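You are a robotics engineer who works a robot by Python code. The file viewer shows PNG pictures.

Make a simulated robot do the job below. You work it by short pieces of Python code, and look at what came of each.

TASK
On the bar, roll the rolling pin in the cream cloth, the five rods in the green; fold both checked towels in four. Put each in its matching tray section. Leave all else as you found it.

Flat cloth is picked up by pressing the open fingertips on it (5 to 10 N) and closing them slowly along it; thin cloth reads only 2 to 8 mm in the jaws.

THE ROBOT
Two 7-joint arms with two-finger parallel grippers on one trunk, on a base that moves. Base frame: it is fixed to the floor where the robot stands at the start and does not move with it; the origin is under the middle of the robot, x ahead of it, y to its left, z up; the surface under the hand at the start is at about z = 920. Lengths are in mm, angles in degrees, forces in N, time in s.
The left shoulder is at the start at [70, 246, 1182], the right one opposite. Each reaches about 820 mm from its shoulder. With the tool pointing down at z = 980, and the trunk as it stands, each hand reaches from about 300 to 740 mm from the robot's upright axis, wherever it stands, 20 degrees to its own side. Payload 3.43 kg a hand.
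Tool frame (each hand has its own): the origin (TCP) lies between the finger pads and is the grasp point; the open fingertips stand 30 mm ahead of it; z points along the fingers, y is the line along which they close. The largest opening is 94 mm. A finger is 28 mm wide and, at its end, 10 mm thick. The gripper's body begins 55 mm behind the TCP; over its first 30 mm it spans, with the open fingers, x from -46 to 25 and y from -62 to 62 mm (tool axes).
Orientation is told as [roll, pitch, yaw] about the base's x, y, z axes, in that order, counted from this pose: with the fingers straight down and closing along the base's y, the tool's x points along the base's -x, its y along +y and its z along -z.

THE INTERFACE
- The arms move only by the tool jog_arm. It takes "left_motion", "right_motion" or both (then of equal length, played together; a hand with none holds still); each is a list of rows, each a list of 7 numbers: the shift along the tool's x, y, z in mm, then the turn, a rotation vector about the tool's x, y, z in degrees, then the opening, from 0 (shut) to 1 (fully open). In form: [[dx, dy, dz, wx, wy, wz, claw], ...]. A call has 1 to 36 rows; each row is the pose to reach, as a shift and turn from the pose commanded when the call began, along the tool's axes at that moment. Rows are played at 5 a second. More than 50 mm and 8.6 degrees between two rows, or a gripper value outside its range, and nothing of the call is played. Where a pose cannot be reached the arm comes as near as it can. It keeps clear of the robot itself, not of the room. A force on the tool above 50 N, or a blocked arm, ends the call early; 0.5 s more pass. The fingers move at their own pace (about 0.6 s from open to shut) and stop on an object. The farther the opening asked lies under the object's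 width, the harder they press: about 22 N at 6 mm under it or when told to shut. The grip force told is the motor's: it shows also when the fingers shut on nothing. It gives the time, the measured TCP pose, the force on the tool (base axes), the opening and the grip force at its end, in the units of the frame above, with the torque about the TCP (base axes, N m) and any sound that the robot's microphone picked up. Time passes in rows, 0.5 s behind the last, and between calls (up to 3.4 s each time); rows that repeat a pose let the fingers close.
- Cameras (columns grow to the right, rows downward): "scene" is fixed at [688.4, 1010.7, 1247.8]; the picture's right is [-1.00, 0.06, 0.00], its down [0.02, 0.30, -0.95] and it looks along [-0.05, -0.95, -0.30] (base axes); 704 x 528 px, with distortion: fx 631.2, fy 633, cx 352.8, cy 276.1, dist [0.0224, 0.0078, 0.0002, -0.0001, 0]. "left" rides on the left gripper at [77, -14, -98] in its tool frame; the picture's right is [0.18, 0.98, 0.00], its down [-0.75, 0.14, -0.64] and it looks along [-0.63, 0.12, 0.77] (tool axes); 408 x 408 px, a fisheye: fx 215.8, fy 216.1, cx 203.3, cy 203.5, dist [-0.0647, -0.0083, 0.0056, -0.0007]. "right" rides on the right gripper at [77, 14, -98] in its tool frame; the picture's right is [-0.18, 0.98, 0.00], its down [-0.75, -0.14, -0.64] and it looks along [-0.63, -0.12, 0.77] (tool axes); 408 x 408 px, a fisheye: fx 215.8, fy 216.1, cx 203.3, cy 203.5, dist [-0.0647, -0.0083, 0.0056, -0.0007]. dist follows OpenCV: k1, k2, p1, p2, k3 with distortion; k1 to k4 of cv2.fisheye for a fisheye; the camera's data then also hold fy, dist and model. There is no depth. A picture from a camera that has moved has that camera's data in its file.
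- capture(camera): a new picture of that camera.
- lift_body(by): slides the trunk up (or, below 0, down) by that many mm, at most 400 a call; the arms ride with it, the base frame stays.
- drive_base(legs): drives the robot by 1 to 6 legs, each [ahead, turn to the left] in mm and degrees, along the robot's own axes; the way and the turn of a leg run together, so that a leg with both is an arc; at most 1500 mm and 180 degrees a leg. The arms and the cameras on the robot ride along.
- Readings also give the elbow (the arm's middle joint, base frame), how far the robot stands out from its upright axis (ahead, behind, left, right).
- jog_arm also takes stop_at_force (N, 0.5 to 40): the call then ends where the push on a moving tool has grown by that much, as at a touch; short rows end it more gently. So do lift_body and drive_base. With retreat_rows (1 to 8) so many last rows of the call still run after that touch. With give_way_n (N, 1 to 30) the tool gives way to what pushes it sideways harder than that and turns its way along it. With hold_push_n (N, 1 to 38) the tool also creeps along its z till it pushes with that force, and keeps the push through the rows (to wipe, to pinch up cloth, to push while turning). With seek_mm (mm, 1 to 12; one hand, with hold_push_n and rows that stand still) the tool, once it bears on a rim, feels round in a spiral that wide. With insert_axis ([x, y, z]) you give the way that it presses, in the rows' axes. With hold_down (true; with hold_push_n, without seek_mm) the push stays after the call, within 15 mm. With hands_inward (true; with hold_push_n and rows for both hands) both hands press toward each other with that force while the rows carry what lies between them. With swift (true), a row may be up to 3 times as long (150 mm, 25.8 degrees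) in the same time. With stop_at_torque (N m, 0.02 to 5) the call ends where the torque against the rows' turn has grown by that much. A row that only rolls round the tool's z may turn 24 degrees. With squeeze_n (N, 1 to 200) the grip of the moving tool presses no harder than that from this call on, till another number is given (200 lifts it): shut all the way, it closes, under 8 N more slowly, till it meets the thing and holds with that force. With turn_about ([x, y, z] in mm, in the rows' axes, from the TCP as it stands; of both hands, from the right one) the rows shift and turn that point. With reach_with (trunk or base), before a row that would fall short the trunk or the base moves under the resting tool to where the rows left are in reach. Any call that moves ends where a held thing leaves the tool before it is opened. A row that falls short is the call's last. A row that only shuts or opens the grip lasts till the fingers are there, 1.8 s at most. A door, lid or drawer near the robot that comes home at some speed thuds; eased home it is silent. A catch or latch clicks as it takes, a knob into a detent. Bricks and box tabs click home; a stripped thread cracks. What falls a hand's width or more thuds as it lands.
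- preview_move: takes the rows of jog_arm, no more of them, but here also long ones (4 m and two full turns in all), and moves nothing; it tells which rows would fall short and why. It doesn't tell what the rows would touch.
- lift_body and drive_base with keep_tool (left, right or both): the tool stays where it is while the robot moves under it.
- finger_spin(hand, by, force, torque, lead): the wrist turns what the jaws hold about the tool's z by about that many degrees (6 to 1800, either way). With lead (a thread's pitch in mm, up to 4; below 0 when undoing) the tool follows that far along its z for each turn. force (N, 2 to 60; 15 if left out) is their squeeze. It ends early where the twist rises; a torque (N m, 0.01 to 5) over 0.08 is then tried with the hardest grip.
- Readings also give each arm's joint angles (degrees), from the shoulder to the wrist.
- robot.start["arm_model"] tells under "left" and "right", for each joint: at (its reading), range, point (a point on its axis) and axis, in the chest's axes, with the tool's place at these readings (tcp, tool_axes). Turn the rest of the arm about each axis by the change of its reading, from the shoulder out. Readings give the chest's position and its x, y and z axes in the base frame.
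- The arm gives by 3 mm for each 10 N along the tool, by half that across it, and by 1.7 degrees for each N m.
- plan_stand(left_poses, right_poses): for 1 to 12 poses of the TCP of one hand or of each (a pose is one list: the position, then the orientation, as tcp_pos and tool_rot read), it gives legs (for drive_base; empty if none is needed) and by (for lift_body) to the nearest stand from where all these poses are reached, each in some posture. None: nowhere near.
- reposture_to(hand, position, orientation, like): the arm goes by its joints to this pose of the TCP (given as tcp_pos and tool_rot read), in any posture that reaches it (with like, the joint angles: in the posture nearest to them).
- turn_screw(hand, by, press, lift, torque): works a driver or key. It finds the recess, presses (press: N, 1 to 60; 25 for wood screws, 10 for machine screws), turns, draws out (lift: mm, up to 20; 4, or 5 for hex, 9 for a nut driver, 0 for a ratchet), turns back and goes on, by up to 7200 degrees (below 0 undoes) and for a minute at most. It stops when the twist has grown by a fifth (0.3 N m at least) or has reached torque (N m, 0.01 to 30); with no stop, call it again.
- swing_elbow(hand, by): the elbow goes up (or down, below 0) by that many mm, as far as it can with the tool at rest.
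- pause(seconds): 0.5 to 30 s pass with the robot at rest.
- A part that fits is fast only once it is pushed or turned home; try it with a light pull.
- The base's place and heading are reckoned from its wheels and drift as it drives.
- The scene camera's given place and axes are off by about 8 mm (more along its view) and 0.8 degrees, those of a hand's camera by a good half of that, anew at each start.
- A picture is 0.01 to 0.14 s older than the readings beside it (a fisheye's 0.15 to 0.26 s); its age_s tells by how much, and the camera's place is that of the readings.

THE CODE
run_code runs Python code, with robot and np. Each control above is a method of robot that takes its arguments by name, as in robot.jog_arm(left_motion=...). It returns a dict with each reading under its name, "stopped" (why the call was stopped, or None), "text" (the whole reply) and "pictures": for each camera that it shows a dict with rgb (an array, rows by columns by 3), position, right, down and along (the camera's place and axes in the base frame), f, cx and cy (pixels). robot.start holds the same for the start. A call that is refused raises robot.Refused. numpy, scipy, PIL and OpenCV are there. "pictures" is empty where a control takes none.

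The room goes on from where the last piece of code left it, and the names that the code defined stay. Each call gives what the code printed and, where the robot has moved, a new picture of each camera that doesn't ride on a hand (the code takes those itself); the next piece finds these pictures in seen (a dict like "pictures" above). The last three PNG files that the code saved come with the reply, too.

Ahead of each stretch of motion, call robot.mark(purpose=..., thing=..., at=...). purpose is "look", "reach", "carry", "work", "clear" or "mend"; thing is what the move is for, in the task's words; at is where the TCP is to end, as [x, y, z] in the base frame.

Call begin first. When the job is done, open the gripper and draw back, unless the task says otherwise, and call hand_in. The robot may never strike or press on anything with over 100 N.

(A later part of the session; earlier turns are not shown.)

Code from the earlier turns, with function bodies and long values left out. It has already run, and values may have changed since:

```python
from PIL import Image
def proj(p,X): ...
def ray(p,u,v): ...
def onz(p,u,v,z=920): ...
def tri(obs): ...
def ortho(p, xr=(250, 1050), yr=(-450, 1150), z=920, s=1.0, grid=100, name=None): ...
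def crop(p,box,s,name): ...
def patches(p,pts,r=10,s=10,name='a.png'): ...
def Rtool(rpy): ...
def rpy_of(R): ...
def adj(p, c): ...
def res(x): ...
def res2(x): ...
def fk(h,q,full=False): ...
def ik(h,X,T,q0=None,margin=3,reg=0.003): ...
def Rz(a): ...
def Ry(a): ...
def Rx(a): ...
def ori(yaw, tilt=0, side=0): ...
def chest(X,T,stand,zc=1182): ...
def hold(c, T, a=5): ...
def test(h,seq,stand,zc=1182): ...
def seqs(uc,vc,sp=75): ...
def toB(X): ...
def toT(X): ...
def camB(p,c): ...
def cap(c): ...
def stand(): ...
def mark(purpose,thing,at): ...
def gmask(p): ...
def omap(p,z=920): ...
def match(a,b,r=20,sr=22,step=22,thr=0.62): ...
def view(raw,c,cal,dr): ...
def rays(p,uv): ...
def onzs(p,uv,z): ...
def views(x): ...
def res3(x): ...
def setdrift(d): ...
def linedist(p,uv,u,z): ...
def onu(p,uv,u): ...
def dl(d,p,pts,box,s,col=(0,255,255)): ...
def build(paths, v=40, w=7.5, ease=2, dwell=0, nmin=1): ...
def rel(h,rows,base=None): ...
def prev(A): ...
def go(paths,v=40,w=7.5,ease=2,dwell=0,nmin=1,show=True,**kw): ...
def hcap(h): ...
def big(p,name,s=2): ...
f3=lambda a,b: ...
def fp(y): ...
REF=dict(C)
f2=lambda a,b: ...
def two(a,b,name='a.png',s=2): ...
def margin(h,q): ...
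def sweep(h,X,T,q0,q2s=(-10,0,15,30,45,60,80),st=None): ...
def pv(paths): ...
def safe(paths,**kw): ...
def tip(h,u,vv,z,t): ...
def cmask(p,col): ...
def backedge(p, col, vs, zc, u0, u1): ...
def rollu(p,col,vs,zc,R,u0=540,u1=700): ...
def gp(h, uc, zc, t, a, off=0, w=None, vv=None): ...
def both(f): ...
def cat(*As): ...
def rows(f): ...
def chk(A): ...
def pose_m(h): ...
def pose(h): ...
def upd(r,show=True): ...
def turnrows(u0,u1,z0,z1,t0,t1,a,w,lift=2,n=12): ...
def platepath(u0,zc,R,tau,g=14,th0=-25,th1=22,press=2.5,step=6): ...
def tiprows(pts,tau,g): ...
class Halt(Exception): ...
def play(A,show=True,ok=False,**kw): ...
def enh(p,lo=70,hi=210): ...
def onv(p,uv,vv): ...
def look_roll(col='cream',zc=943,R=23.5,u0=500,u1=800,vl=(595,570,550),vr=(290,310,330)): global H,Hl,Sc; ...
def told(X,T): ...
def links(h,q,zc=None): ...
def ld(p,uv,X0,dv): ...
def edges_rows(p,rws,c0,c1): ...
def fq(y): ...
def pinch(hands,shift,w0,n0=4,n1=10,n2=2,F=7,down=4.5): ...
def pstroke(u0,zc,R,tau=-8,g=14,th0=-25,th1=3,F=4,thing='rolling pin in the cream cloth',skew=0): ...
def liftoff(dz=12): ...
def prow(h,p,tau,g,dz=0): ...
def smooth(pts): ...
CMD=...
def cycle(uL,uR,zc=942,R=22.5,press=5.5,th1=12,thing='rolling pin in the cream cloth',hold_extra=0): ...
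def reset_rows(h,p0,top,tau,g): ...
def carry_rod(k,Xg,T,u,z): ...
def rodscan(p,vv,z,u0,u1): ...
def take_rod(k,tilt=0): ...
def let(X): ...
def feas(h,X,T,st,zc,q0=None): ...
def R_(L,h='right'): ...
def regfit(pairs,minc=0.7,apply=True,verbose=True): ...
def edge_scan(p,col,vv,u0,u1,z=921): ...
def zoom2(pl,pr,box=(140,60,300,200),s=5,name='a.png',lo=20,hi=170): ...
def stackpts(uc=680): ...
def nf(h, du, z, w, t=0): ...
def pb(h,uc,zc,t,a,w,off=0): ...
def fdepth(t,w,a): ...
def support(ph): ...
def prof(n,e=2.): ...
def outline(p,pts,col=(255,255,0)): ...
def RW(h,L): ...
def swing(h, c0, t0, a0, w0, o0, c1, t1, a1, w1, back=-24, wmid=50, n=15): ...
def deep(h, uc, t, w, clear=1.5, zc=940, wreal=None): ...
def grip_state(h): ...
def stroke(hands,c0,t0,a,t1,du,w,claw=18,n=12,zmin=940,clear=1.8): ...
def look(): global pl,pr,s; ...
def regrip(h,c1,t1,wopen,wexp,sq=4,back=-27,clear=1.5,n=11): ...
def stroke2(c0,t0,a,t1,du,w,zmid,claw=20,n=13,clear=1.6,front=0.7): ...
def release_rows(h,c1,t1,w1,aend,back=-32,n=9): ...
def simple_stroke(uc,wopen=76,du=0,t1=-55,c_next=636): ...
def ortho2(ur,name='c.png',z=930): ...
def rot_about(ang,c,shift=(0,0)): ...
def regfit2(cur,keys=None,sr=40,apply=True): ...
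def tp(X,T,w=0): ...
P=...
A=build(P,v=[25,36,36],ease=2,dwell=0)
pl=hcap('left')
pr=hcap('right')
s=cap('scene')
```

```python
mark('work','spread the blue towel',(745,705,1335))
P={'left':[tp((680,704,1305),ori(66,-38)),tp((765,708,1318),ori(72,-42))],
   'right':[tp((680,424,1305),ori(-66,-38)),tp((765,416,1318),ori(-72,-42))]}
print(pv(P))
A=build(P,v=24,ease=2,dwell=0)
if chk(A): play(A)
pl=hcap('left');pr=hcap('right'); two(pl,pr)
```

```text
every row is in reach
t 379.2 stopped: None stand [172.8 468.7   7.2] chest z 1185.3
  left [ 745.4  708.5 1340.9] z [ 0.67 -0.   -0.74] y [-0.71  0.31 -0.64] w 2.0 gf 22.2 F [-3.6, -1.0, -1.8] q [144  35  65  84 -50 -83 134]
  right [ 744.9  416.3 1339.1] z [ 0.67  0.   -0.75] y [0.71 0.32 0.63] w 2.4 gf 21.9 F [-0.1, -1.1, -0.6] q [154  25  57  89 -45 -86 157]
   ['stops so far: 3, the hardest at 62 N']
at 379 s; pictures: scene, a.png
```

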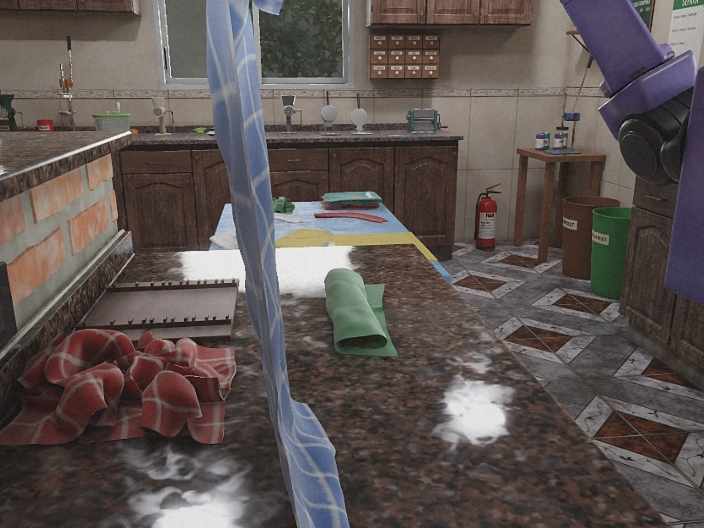

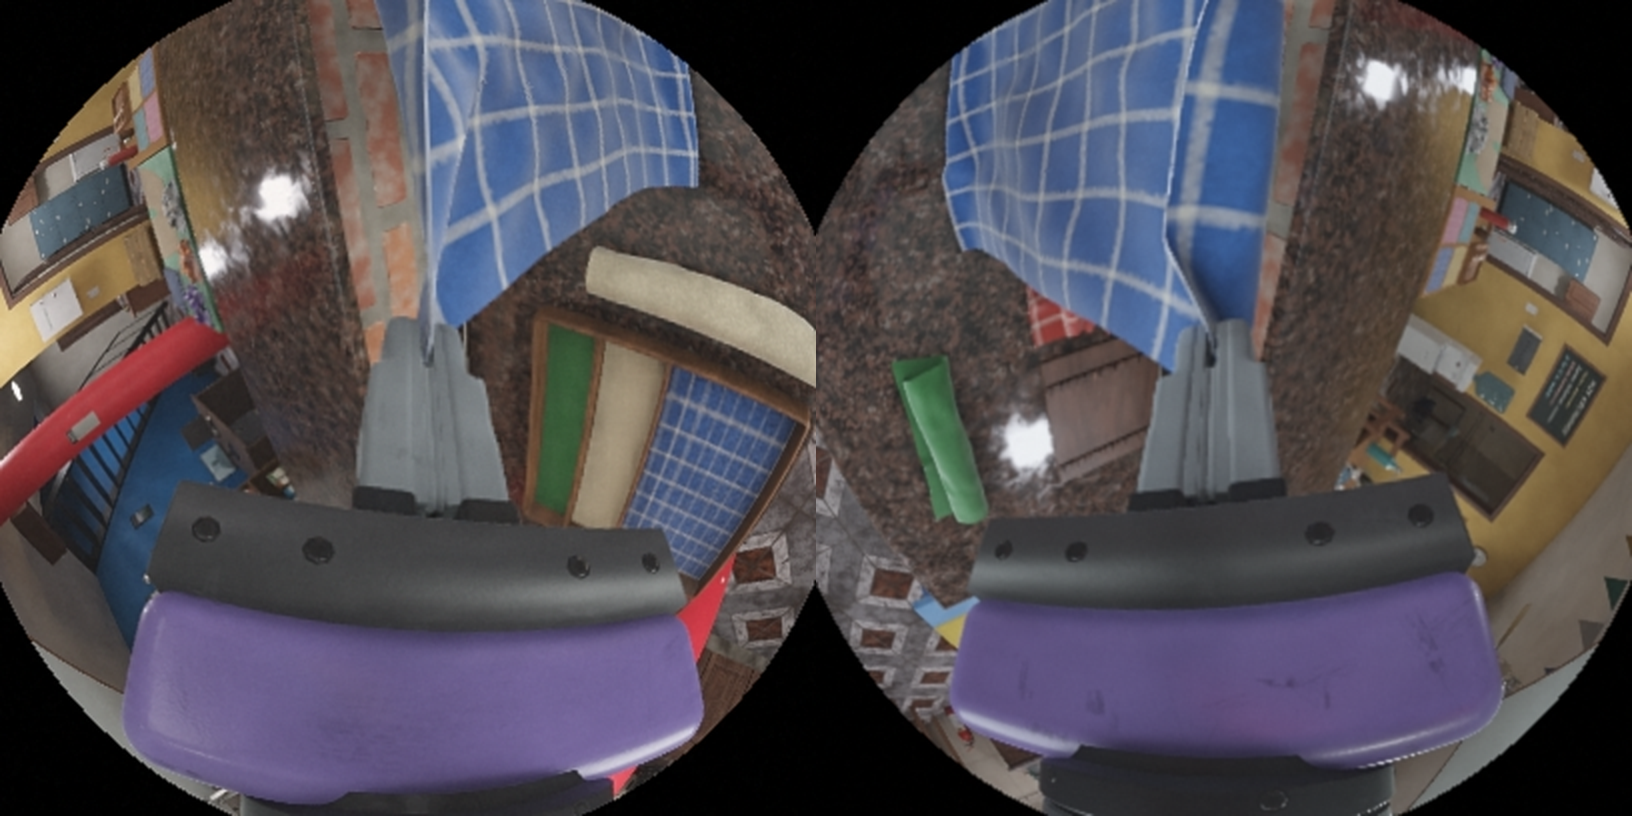

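```python
REF['L6']=pl
s0=cap('scene'); pl6,pr6=pl,pr
print('bottom corners',np.round(onz(pl,349,93,922),1),np.round(onz(pr,(962-816)/2,125,922),1),np.round(onz(pr,(945-816)/2,92,922),1),np.round(onz(pl,345,32,922),1))
mark('work','spread the blue towel',(745,708,1395))
r=robot.lift_body(by=55); CMD['left']=CMD['right']=None; upd(r)
pl=hcap('left');pr=hcap('right'); two(pl,pr)
```

```text
bottom corners [705.6 683.1 922. ] [737.  350.1 922. ] [720.3 435.  922. ] [708.5 534.7 922. ]
t 381.0 stopped: None stand [172.8 468.7   7.2] chest z 1240.9
  left [ 745.7  708.7 1394.8] z [ 0.67 -0.   -0.74] y [-0.71  0.31 -0.64] w 2.0 gf 22.1 F [-3.3, -0.2, -1.5] q [145  35  64  85 -50 -82 134]
  right [ 746.   416.2 1393.4] z [ 0.67  0.   -0.75] y [0.71 0.32 0.63] w 2.4 gf 22.1 F [0.4, -0.8, -0.8] q [154  25  57  89 -45 -86 157]
   ['stops so far: 3, the hardest at 62 N']
at 381 s; pictures: scene, a.png
```

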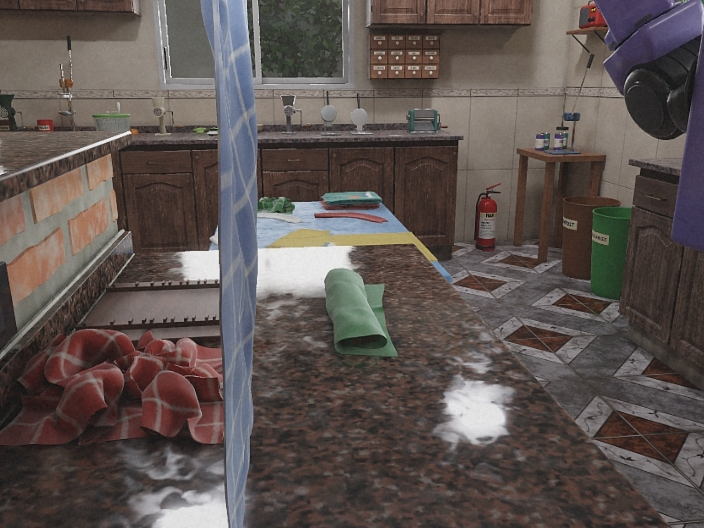

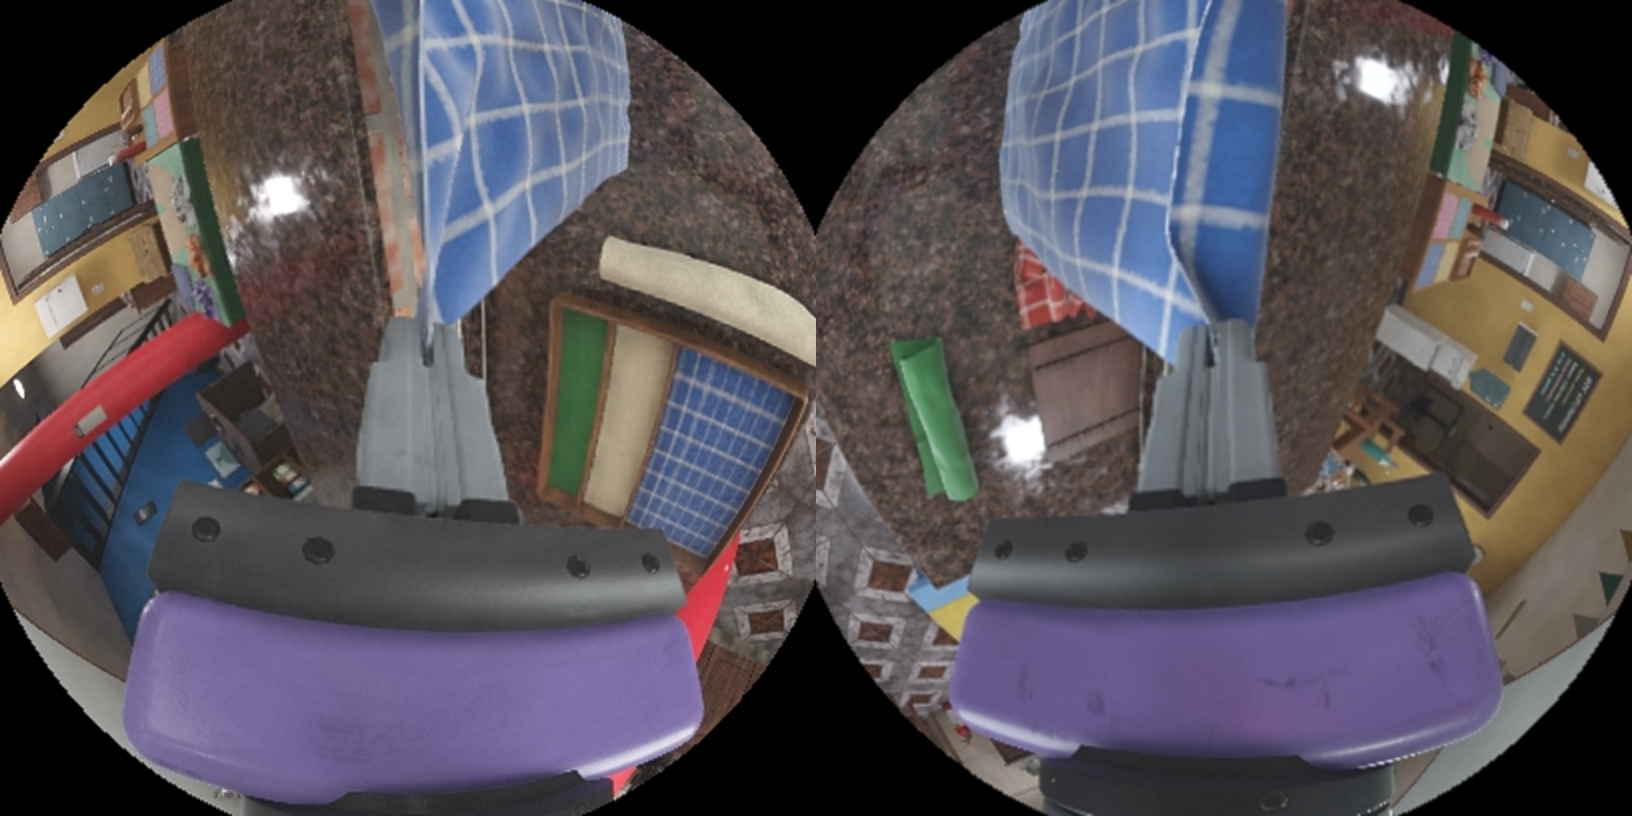

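```python
def onu(p,px,u):
    d=ray(p,*px); t=(u-p['position'][0])/d[0]; return p['position']+t*d
for u in(760,768,776): print(u,np.round(onu(pl,(313,84),u)),np.round(onu(pr,(98,117),u)))
for z in(925,940,955): print(z,np.round(onz(pl,313,84,z)),np.round(onz(pr,98,117,z)))
print(pl['position'],pr['position'])
s=cap('scene'); crop(enh(s,10,170),(180,0,300,528),2,'c.png')
crop(enh(pl,10,170),(170,0,330,180),6,'a.png'); crop(enh(pr,10,170),(85,0,245,190),6,'b.png')
```

```text
760 [ 760.  668. 1111.] [ 760.  400. 1132.]
768 [ 768.  672. 1078.] [ 768.  391. 1103.]
776 [ 776.  676. 1045.] [ 776.  382. 1073.]
925 [805. 690. 925.] [816. 338. 925.]
940 [801. 688. 940.] [812. 342. 940.]
955 [798. 687. 955.] [808. 347. 955.]
[ 675.84  626.75 1461.6 ] [ 670.33  498.11 1461.03]
at 384 s; pictures: c.png, a.png, b.png
```

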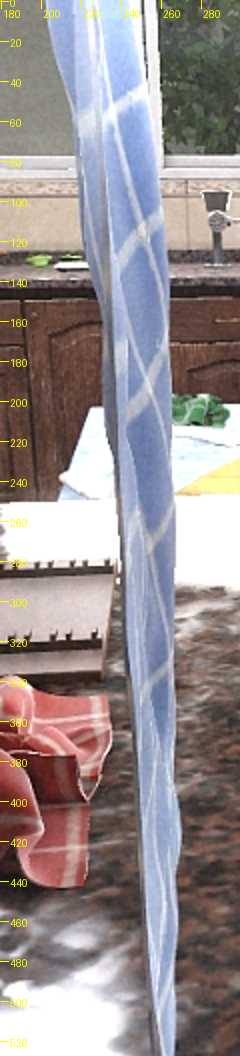

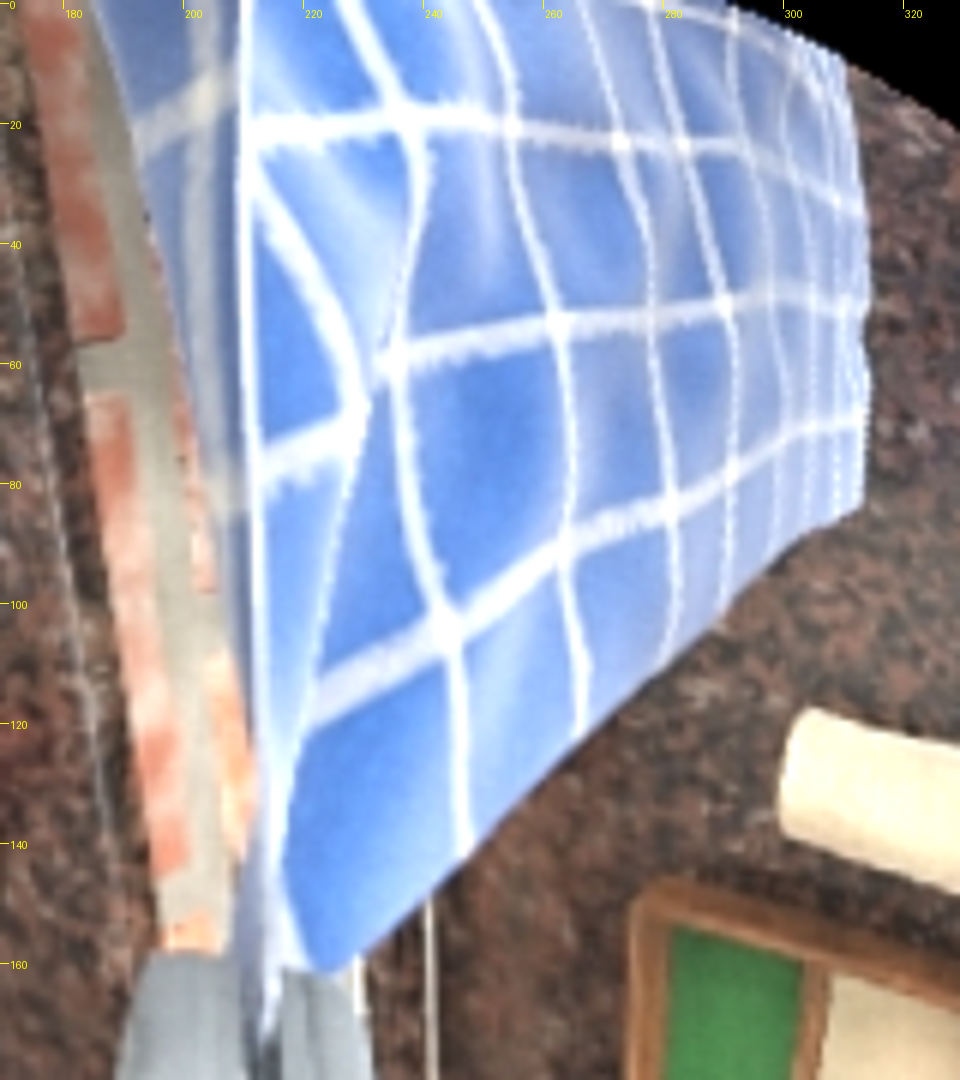

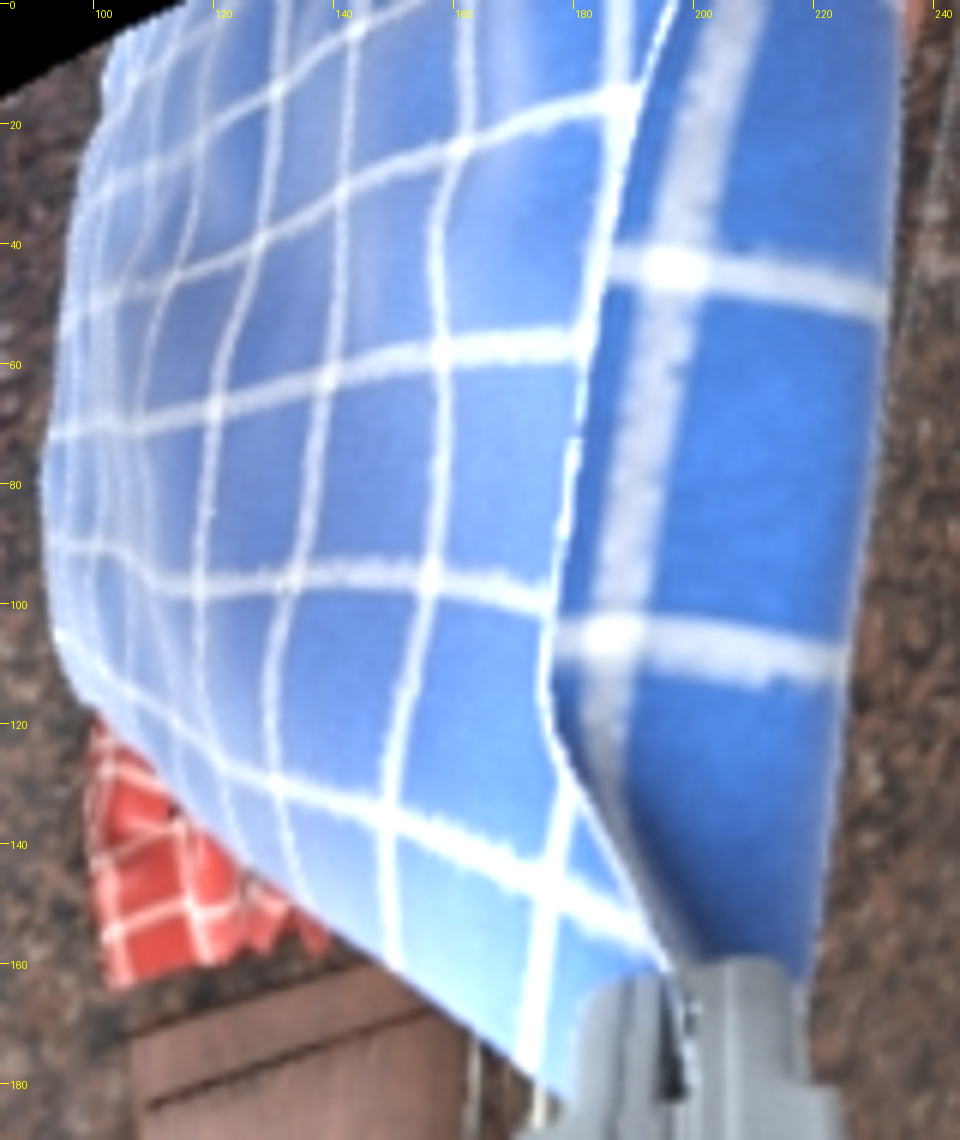

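```python
pl=hcap('left');pr=hcap('right'); two(pl,pr)
crop(enh(pl,10,170),(270,20,370,130),8,'b.png'); crop(enh(pr,10,170),(50,40,150,150),8,'c.png')
```

```text
at 384 s; pictures: a.png, b.png, c.png
```

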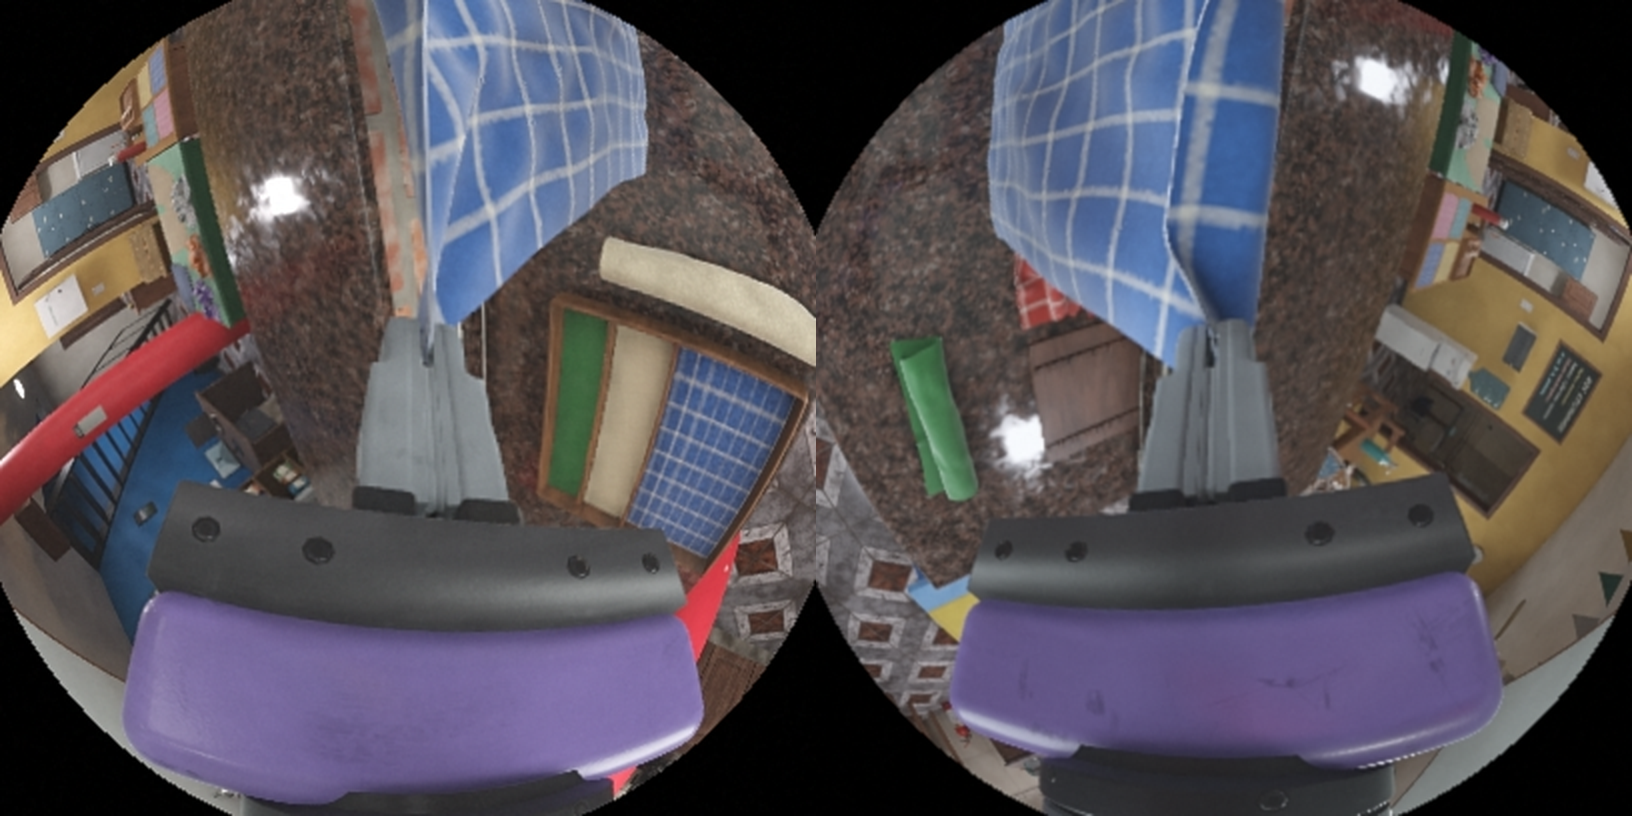

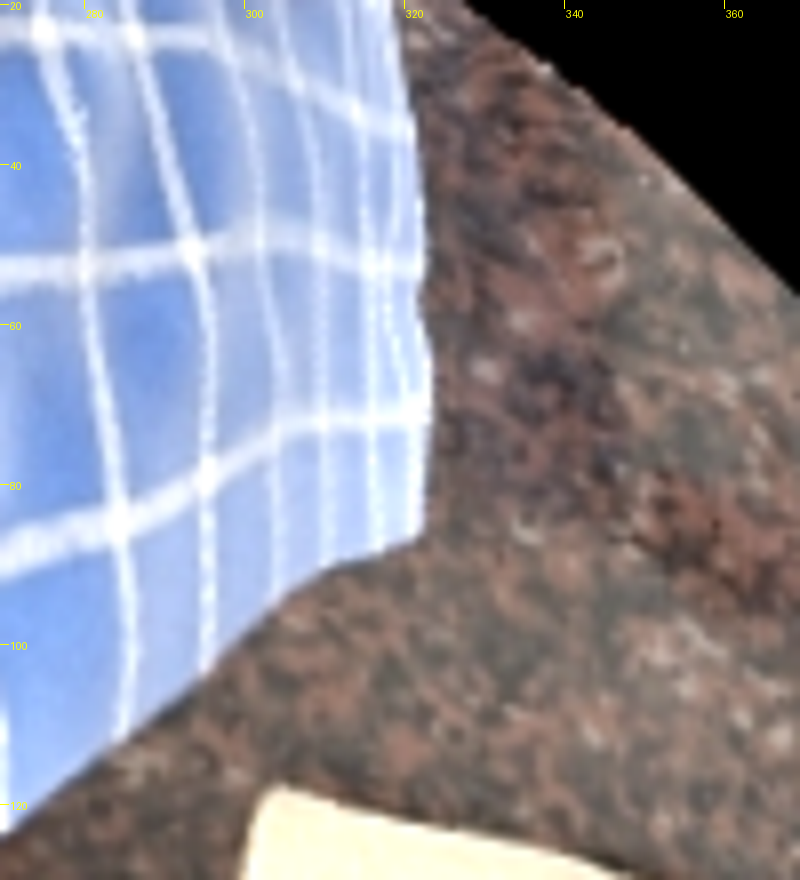

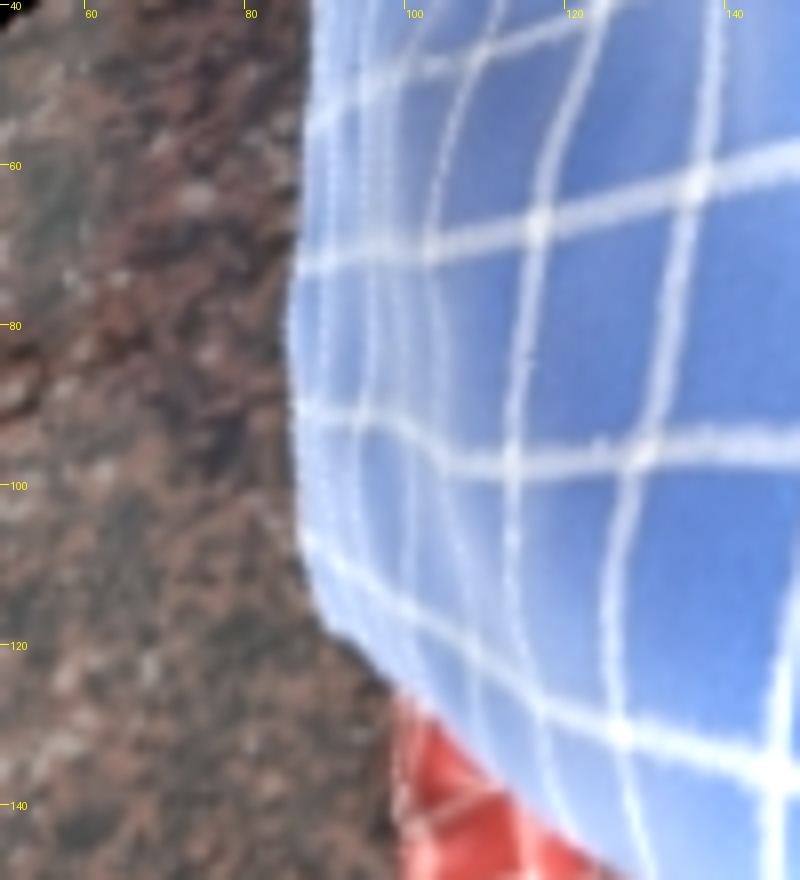

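```python
for z in(925,940,955): print(z,np.round(onz(pl,322,87,z)),np.round(onz(pr,90.5,118,z)))
# side edges in the plane u=772
print('L side',[np.round(onu(pl,px,772)) for px in((247,142),(266,122),(285,112),(295,104),(304,95),(322,87))])
print('R side',[np.round(onu(pr,px,772)) for px in((173,178),(150,161),(131,150),(121,145),(110,137),(101,127),(90.5,118))])
s=cap('scene'); crop(enh(s,10,170),(200,0,320,528),2,'c.png')
print(np.round(proj(s,[(772,690,940),(772,350,940),(772,690,1200),(772,390,1200)])))
```

```text
925 [781. 693. 925.] [795. 340. 925.]
940 [778. 691. 940.] [791. 344. 940.]
955 [775. 689. 955.] [788. 349. 955.]
L side [array([ 772.,  709., 1308.]), array([ 772.,  700., 1268.]), array([ 772.,  701., 1213.]), array([ 772.,  697., 1172.]), array([ 772.,  689., 1125.]), array([772., 687., 969.])]
R side [array([ 772.,  388., 1329.]), array([ 772.,  385., 1287.]), array([ 772.,  378., 1238.]), array([ 772.,  372., 1204.]), array([ 772.,  368., 1156.]), array([ 772.,  371., 1106.]), array([ 772.,  369., 1023.])]
[[275. 684.]
 [271. 389.]
 [253. 203.]
 [259. 140.]]
at 384 s; pictures: c.png
```

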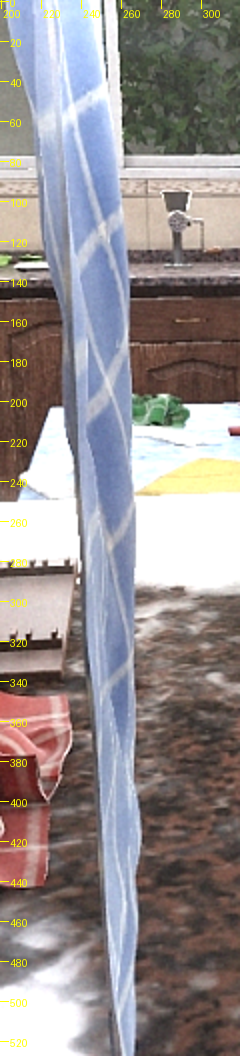

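```python
def pair(pts,vl,vr):
    # pts: (u,z,tilt,yaw[,dv])
    return {'left':[tp((p[0],vl+(p[4] if len(p)>4 else 0),p[1]),ori(p[3],p[2])) for p in pts],'right':[tp((p[0],vr+(p[4] if len(p)>4 else 0),p[1]),ori(-p[3],p[2])) for p in pts]}
mark('work','fold the blue towel in half',(545,710,1160))
P=pair([(748,1352,-38,72),(640,1245,-25,72),(535,1135,-12,72)],710,414)
print(pv(P))
A=build(P,v=20,ease=2,dwell=0)
if chk(A): play(A)
pl=hcap('left');pr=hcap('right'); two(pl,pr)
```

```text
every row is in reach
t 387.7 stopped: None stand [172.8 468.7   7.2] chest z 1240.9
  left [ 528.3  710.2 1165. ] z [ 0.21  0.   -0.98] y [-0.93  0.31 -0.2 ] w 2.0 gf 22.2 F [-0.4, -1.2, -0.4] q [152  60  49 135 -43 -90 156]
  right [ 528.1  415.6 1164.5] z [ 0.21  0.01 -0.98] y [0.93 0.31 0.21] w 2.4 gf 21.8 F [0.4, -0.2, -0.4] q [162  29  49 134 -32 -69 172]
   ['stops so far: 3, the hardest at 62 N']
at 388 s; pictures: scene, a.png
```

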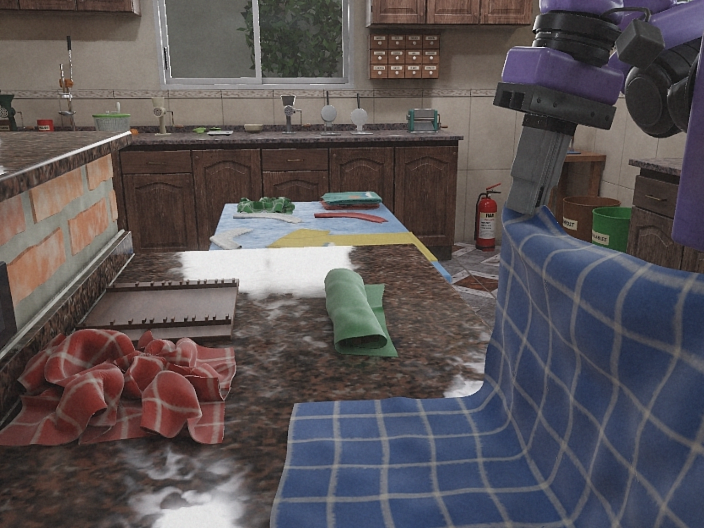

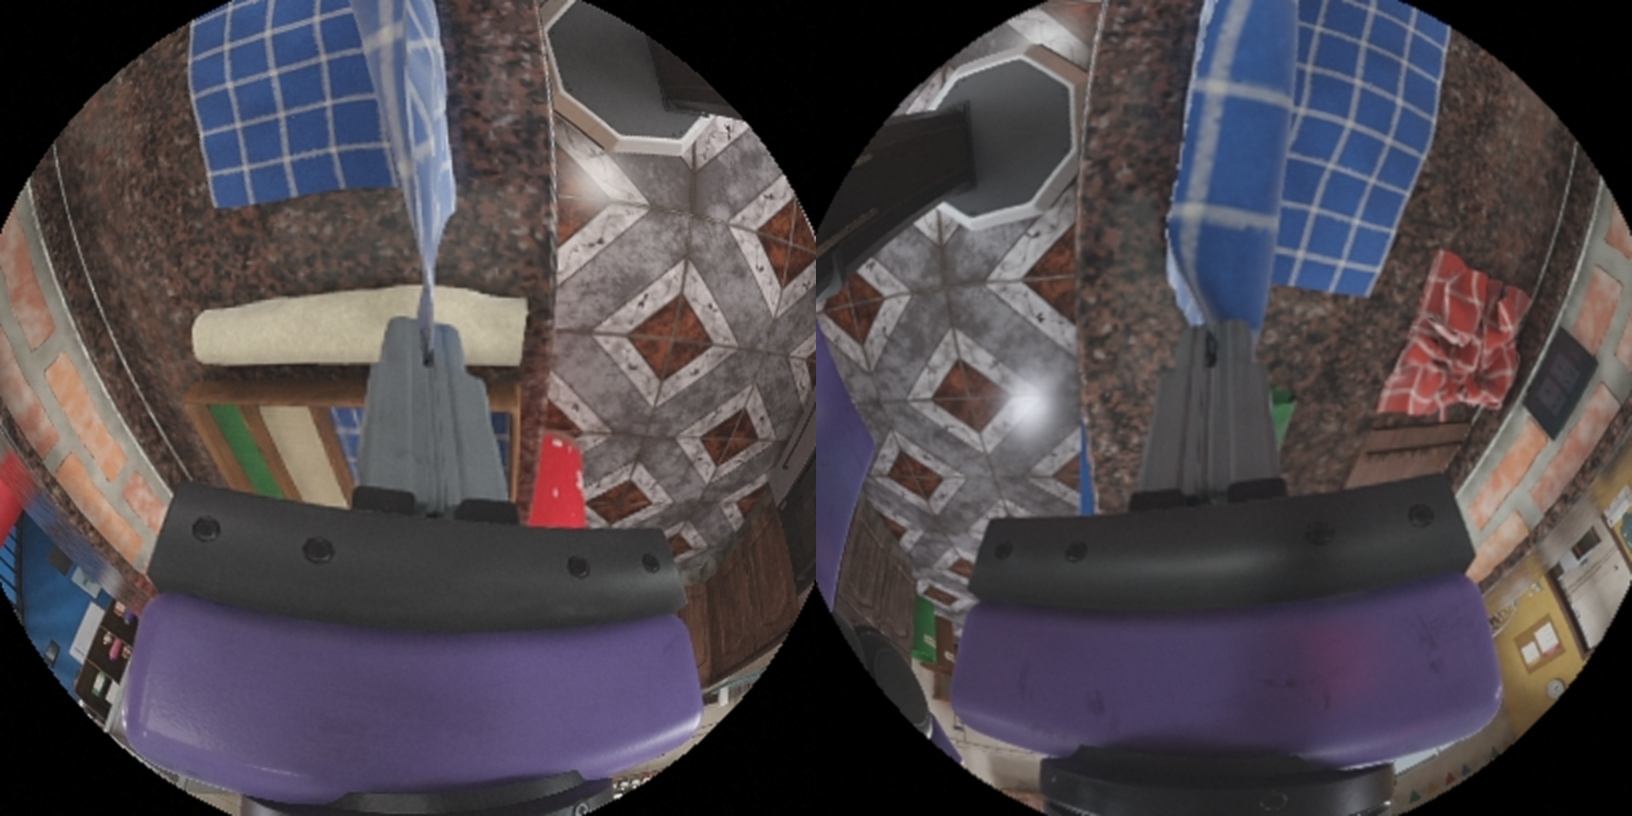

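```python
def mosaic(ps,ur,vr,z=922,s=2,name='a.png',split=None):
    ims=[ortho(p,ur,vr,z=z,s=s,grid=50) for p in ps]
    W=Image.new('RGB',(ims[0].width,ims[0].height*len(ims)))
    for i,im in enumerate(ims): W.paste(im,(0,i*im.height))
    W.save(name)
mosaic([pl,pr],(500,820),(280,780),s=2.2)
print(np.round(onz(pl,107.5,104,922),1),np.round(onz(pr,276,148.5,922),1))
```

```text
[765.7 680.4 922. ] [745.7 346.  922. ]
at 388 s; pictures: a.png
```

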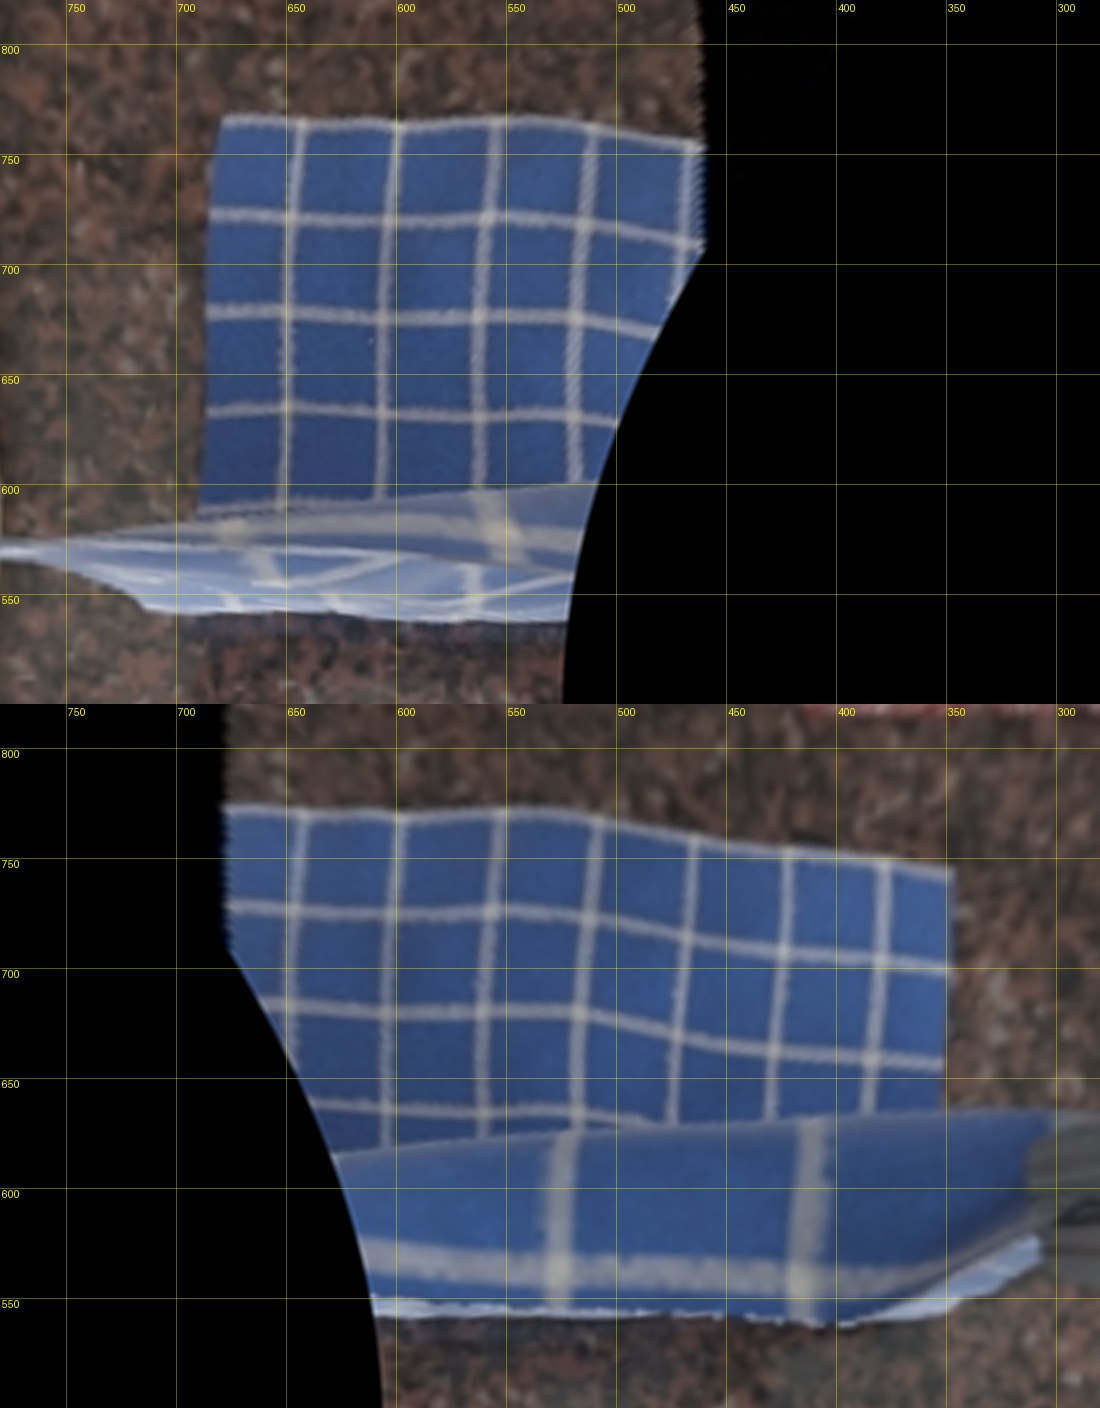

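```python
Lp=[((527,700,1118),ori(78,-8)),((590,688,1088),ori(84,2)),((670,678,1040),ori(86,14)),((722,673,985),ori(86,24))]
Rp=[((506,404,1103),ori(-70,-8)),((568,391,1078),ori(-80,0)),((648,381,1035),ori(-100,8)),((699,376,982),ori(-115,14))]
P={'left':[tp(*a) for a in Lp],'right':[tp(*a) for a in Rp]}
A=build(P,v=[12,20,20,18],ease=2)
print(prev(A))
Pe={'left':P['left']+[tp((748,670,932),ori(86,30))],'right':P['right']+[tp((723,373,929),ori(-120,16))]}
print(pv(Pe))
```

```text
every row is in reach
left hand would fall short: row 5 (row 5: the arm is stretched; short by 35.0 mm and 3.0 degrees; no clear posture reaches the last pose from here; it does with the base 100.0 mm ahead and 0.0 to the left; it does with the tool turned by [1.0, -30.0, 1.0] degrees about the base axes; with reach_with the robot looks for a place from which the rows are in reach)
at 388 s; pictures: scene
```

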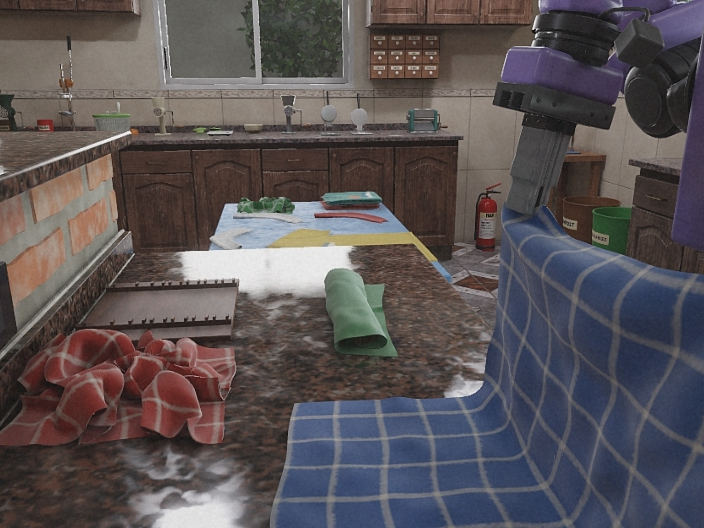

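```python
Lp=[((527,700,1118),ori(78,-8)),((590,688,1088),ori(84,0)),((670,678,1040),ori(86,8)),((722,673,985),ori(86,13))]
P={'left':[tp(*a) for a in Lp],'right':[tp(*a) for a in Rp]}
mark('work','fold the blue towel in half',(754,670,958))
A=build(P,v=[12,20,20,18],ease=2)
if chk(A): play(A)
pl=hcap('left');pr=hcap('right'); two(pl,pr)
```

```text
t 392.4 stopped: None stand [172.8 468.7   7.2] chest z 1240.7
  left [ 728.7  672.9 1013.5] z [-0.23  0.   -0.97] y [-0.97  0.07  0.23] w 2.0 gf 22.2 F [0.3, -1.7, 0.4] q [107  15  51  63 -22 -96 143]
  right [ 706.4  375.1 1011. ] z [-0.24 -0.   -0.97] y [ 0.88 -0.42 -0.22] w 2.4 gf 22.3 F [-0.2, 1.1, 0.5] q [130   1  15  85  10 -70 157]
   ['stops so far: 3, the hardest at 62 N']
at 392 s; pictures: scene, a.png
```

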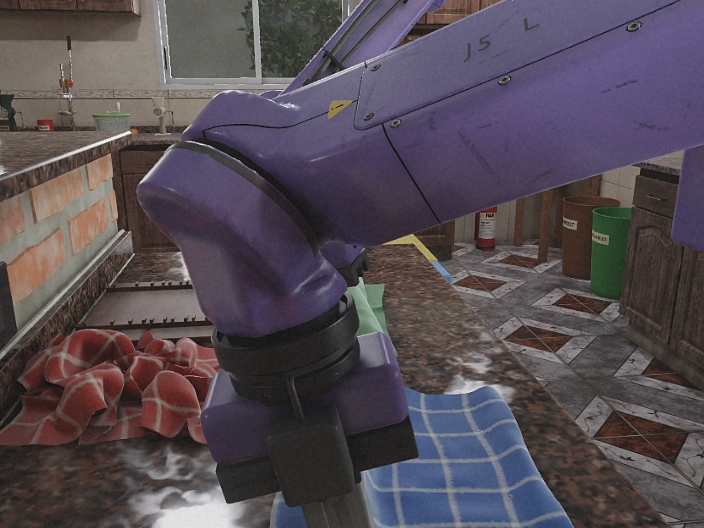

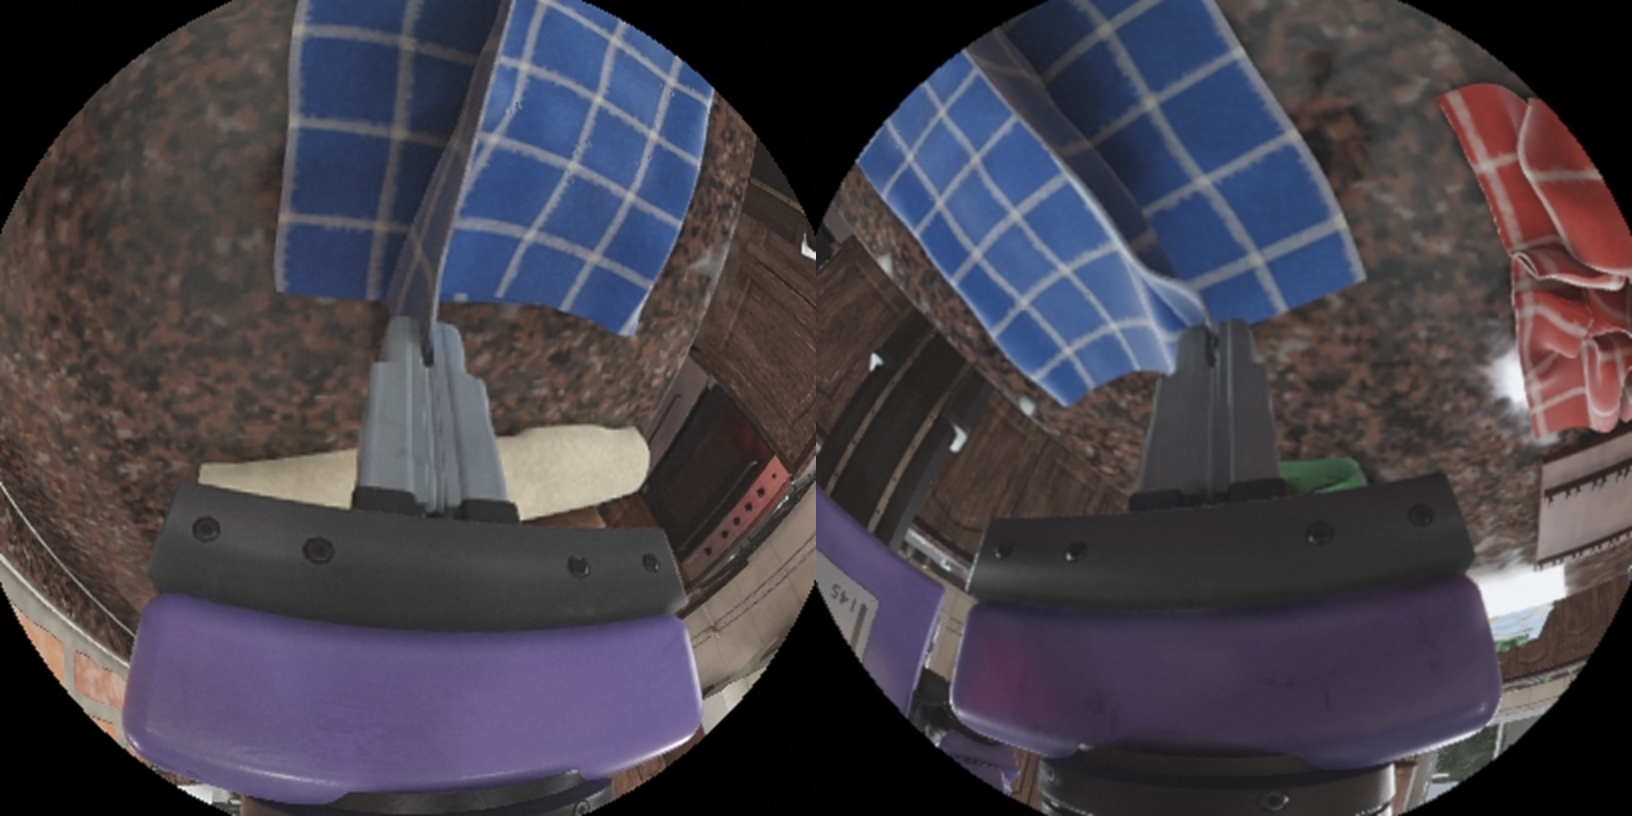

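```python
cl=onz(pl,138,145.5,922); cr=onz(pr,274.5,140,922); print(np.round(cl,1),np.round(cr,1))
P={'left':[tp((cl[0]-24,cl[1]-9,952),ori(86,14)),tp((cl[0]-17,cl[1]-10,930.5),ori(86,14))],'right':[tp((cr[0]-27,cr[1]+28,950),ori(-118,15)),tp((cr[0]-21,cr[1]+27,930),ori(-120,15))]}
A=build(P,v=[18,12],ease=1,dwell=0)
if chk(A): play(A)
pl=hcap('left');pr=hcap('right'); two(pl,pr)
```

```text
[771.1 677.2 922. ] [746.4 345.  922. ]
t 394.2 stopped: None stand [172.8 468.7   7.2] chest z 1240.7
  left [760.7 667.4 960.4] z [-0.24 -0.   -0.97] y [-0.97  0.07  0.24] w 2.0 gf 21.8 F [0.9, -1.8, 2.4] q [ 95   5  50  42 -20 -98 136]
  right [732.5 372.1 959.4] z [-0.26  0.   -0.97] y [ 0.83 -0.5  -0.23] w 2.4 gf 22.0 F [-0.1, 0.7, 0.9] q [119   0  12  74  12 -71 159]
   ['stops so far: 3, the hardest at 62 N']
at 394 s; pictures: scene, a.png
```

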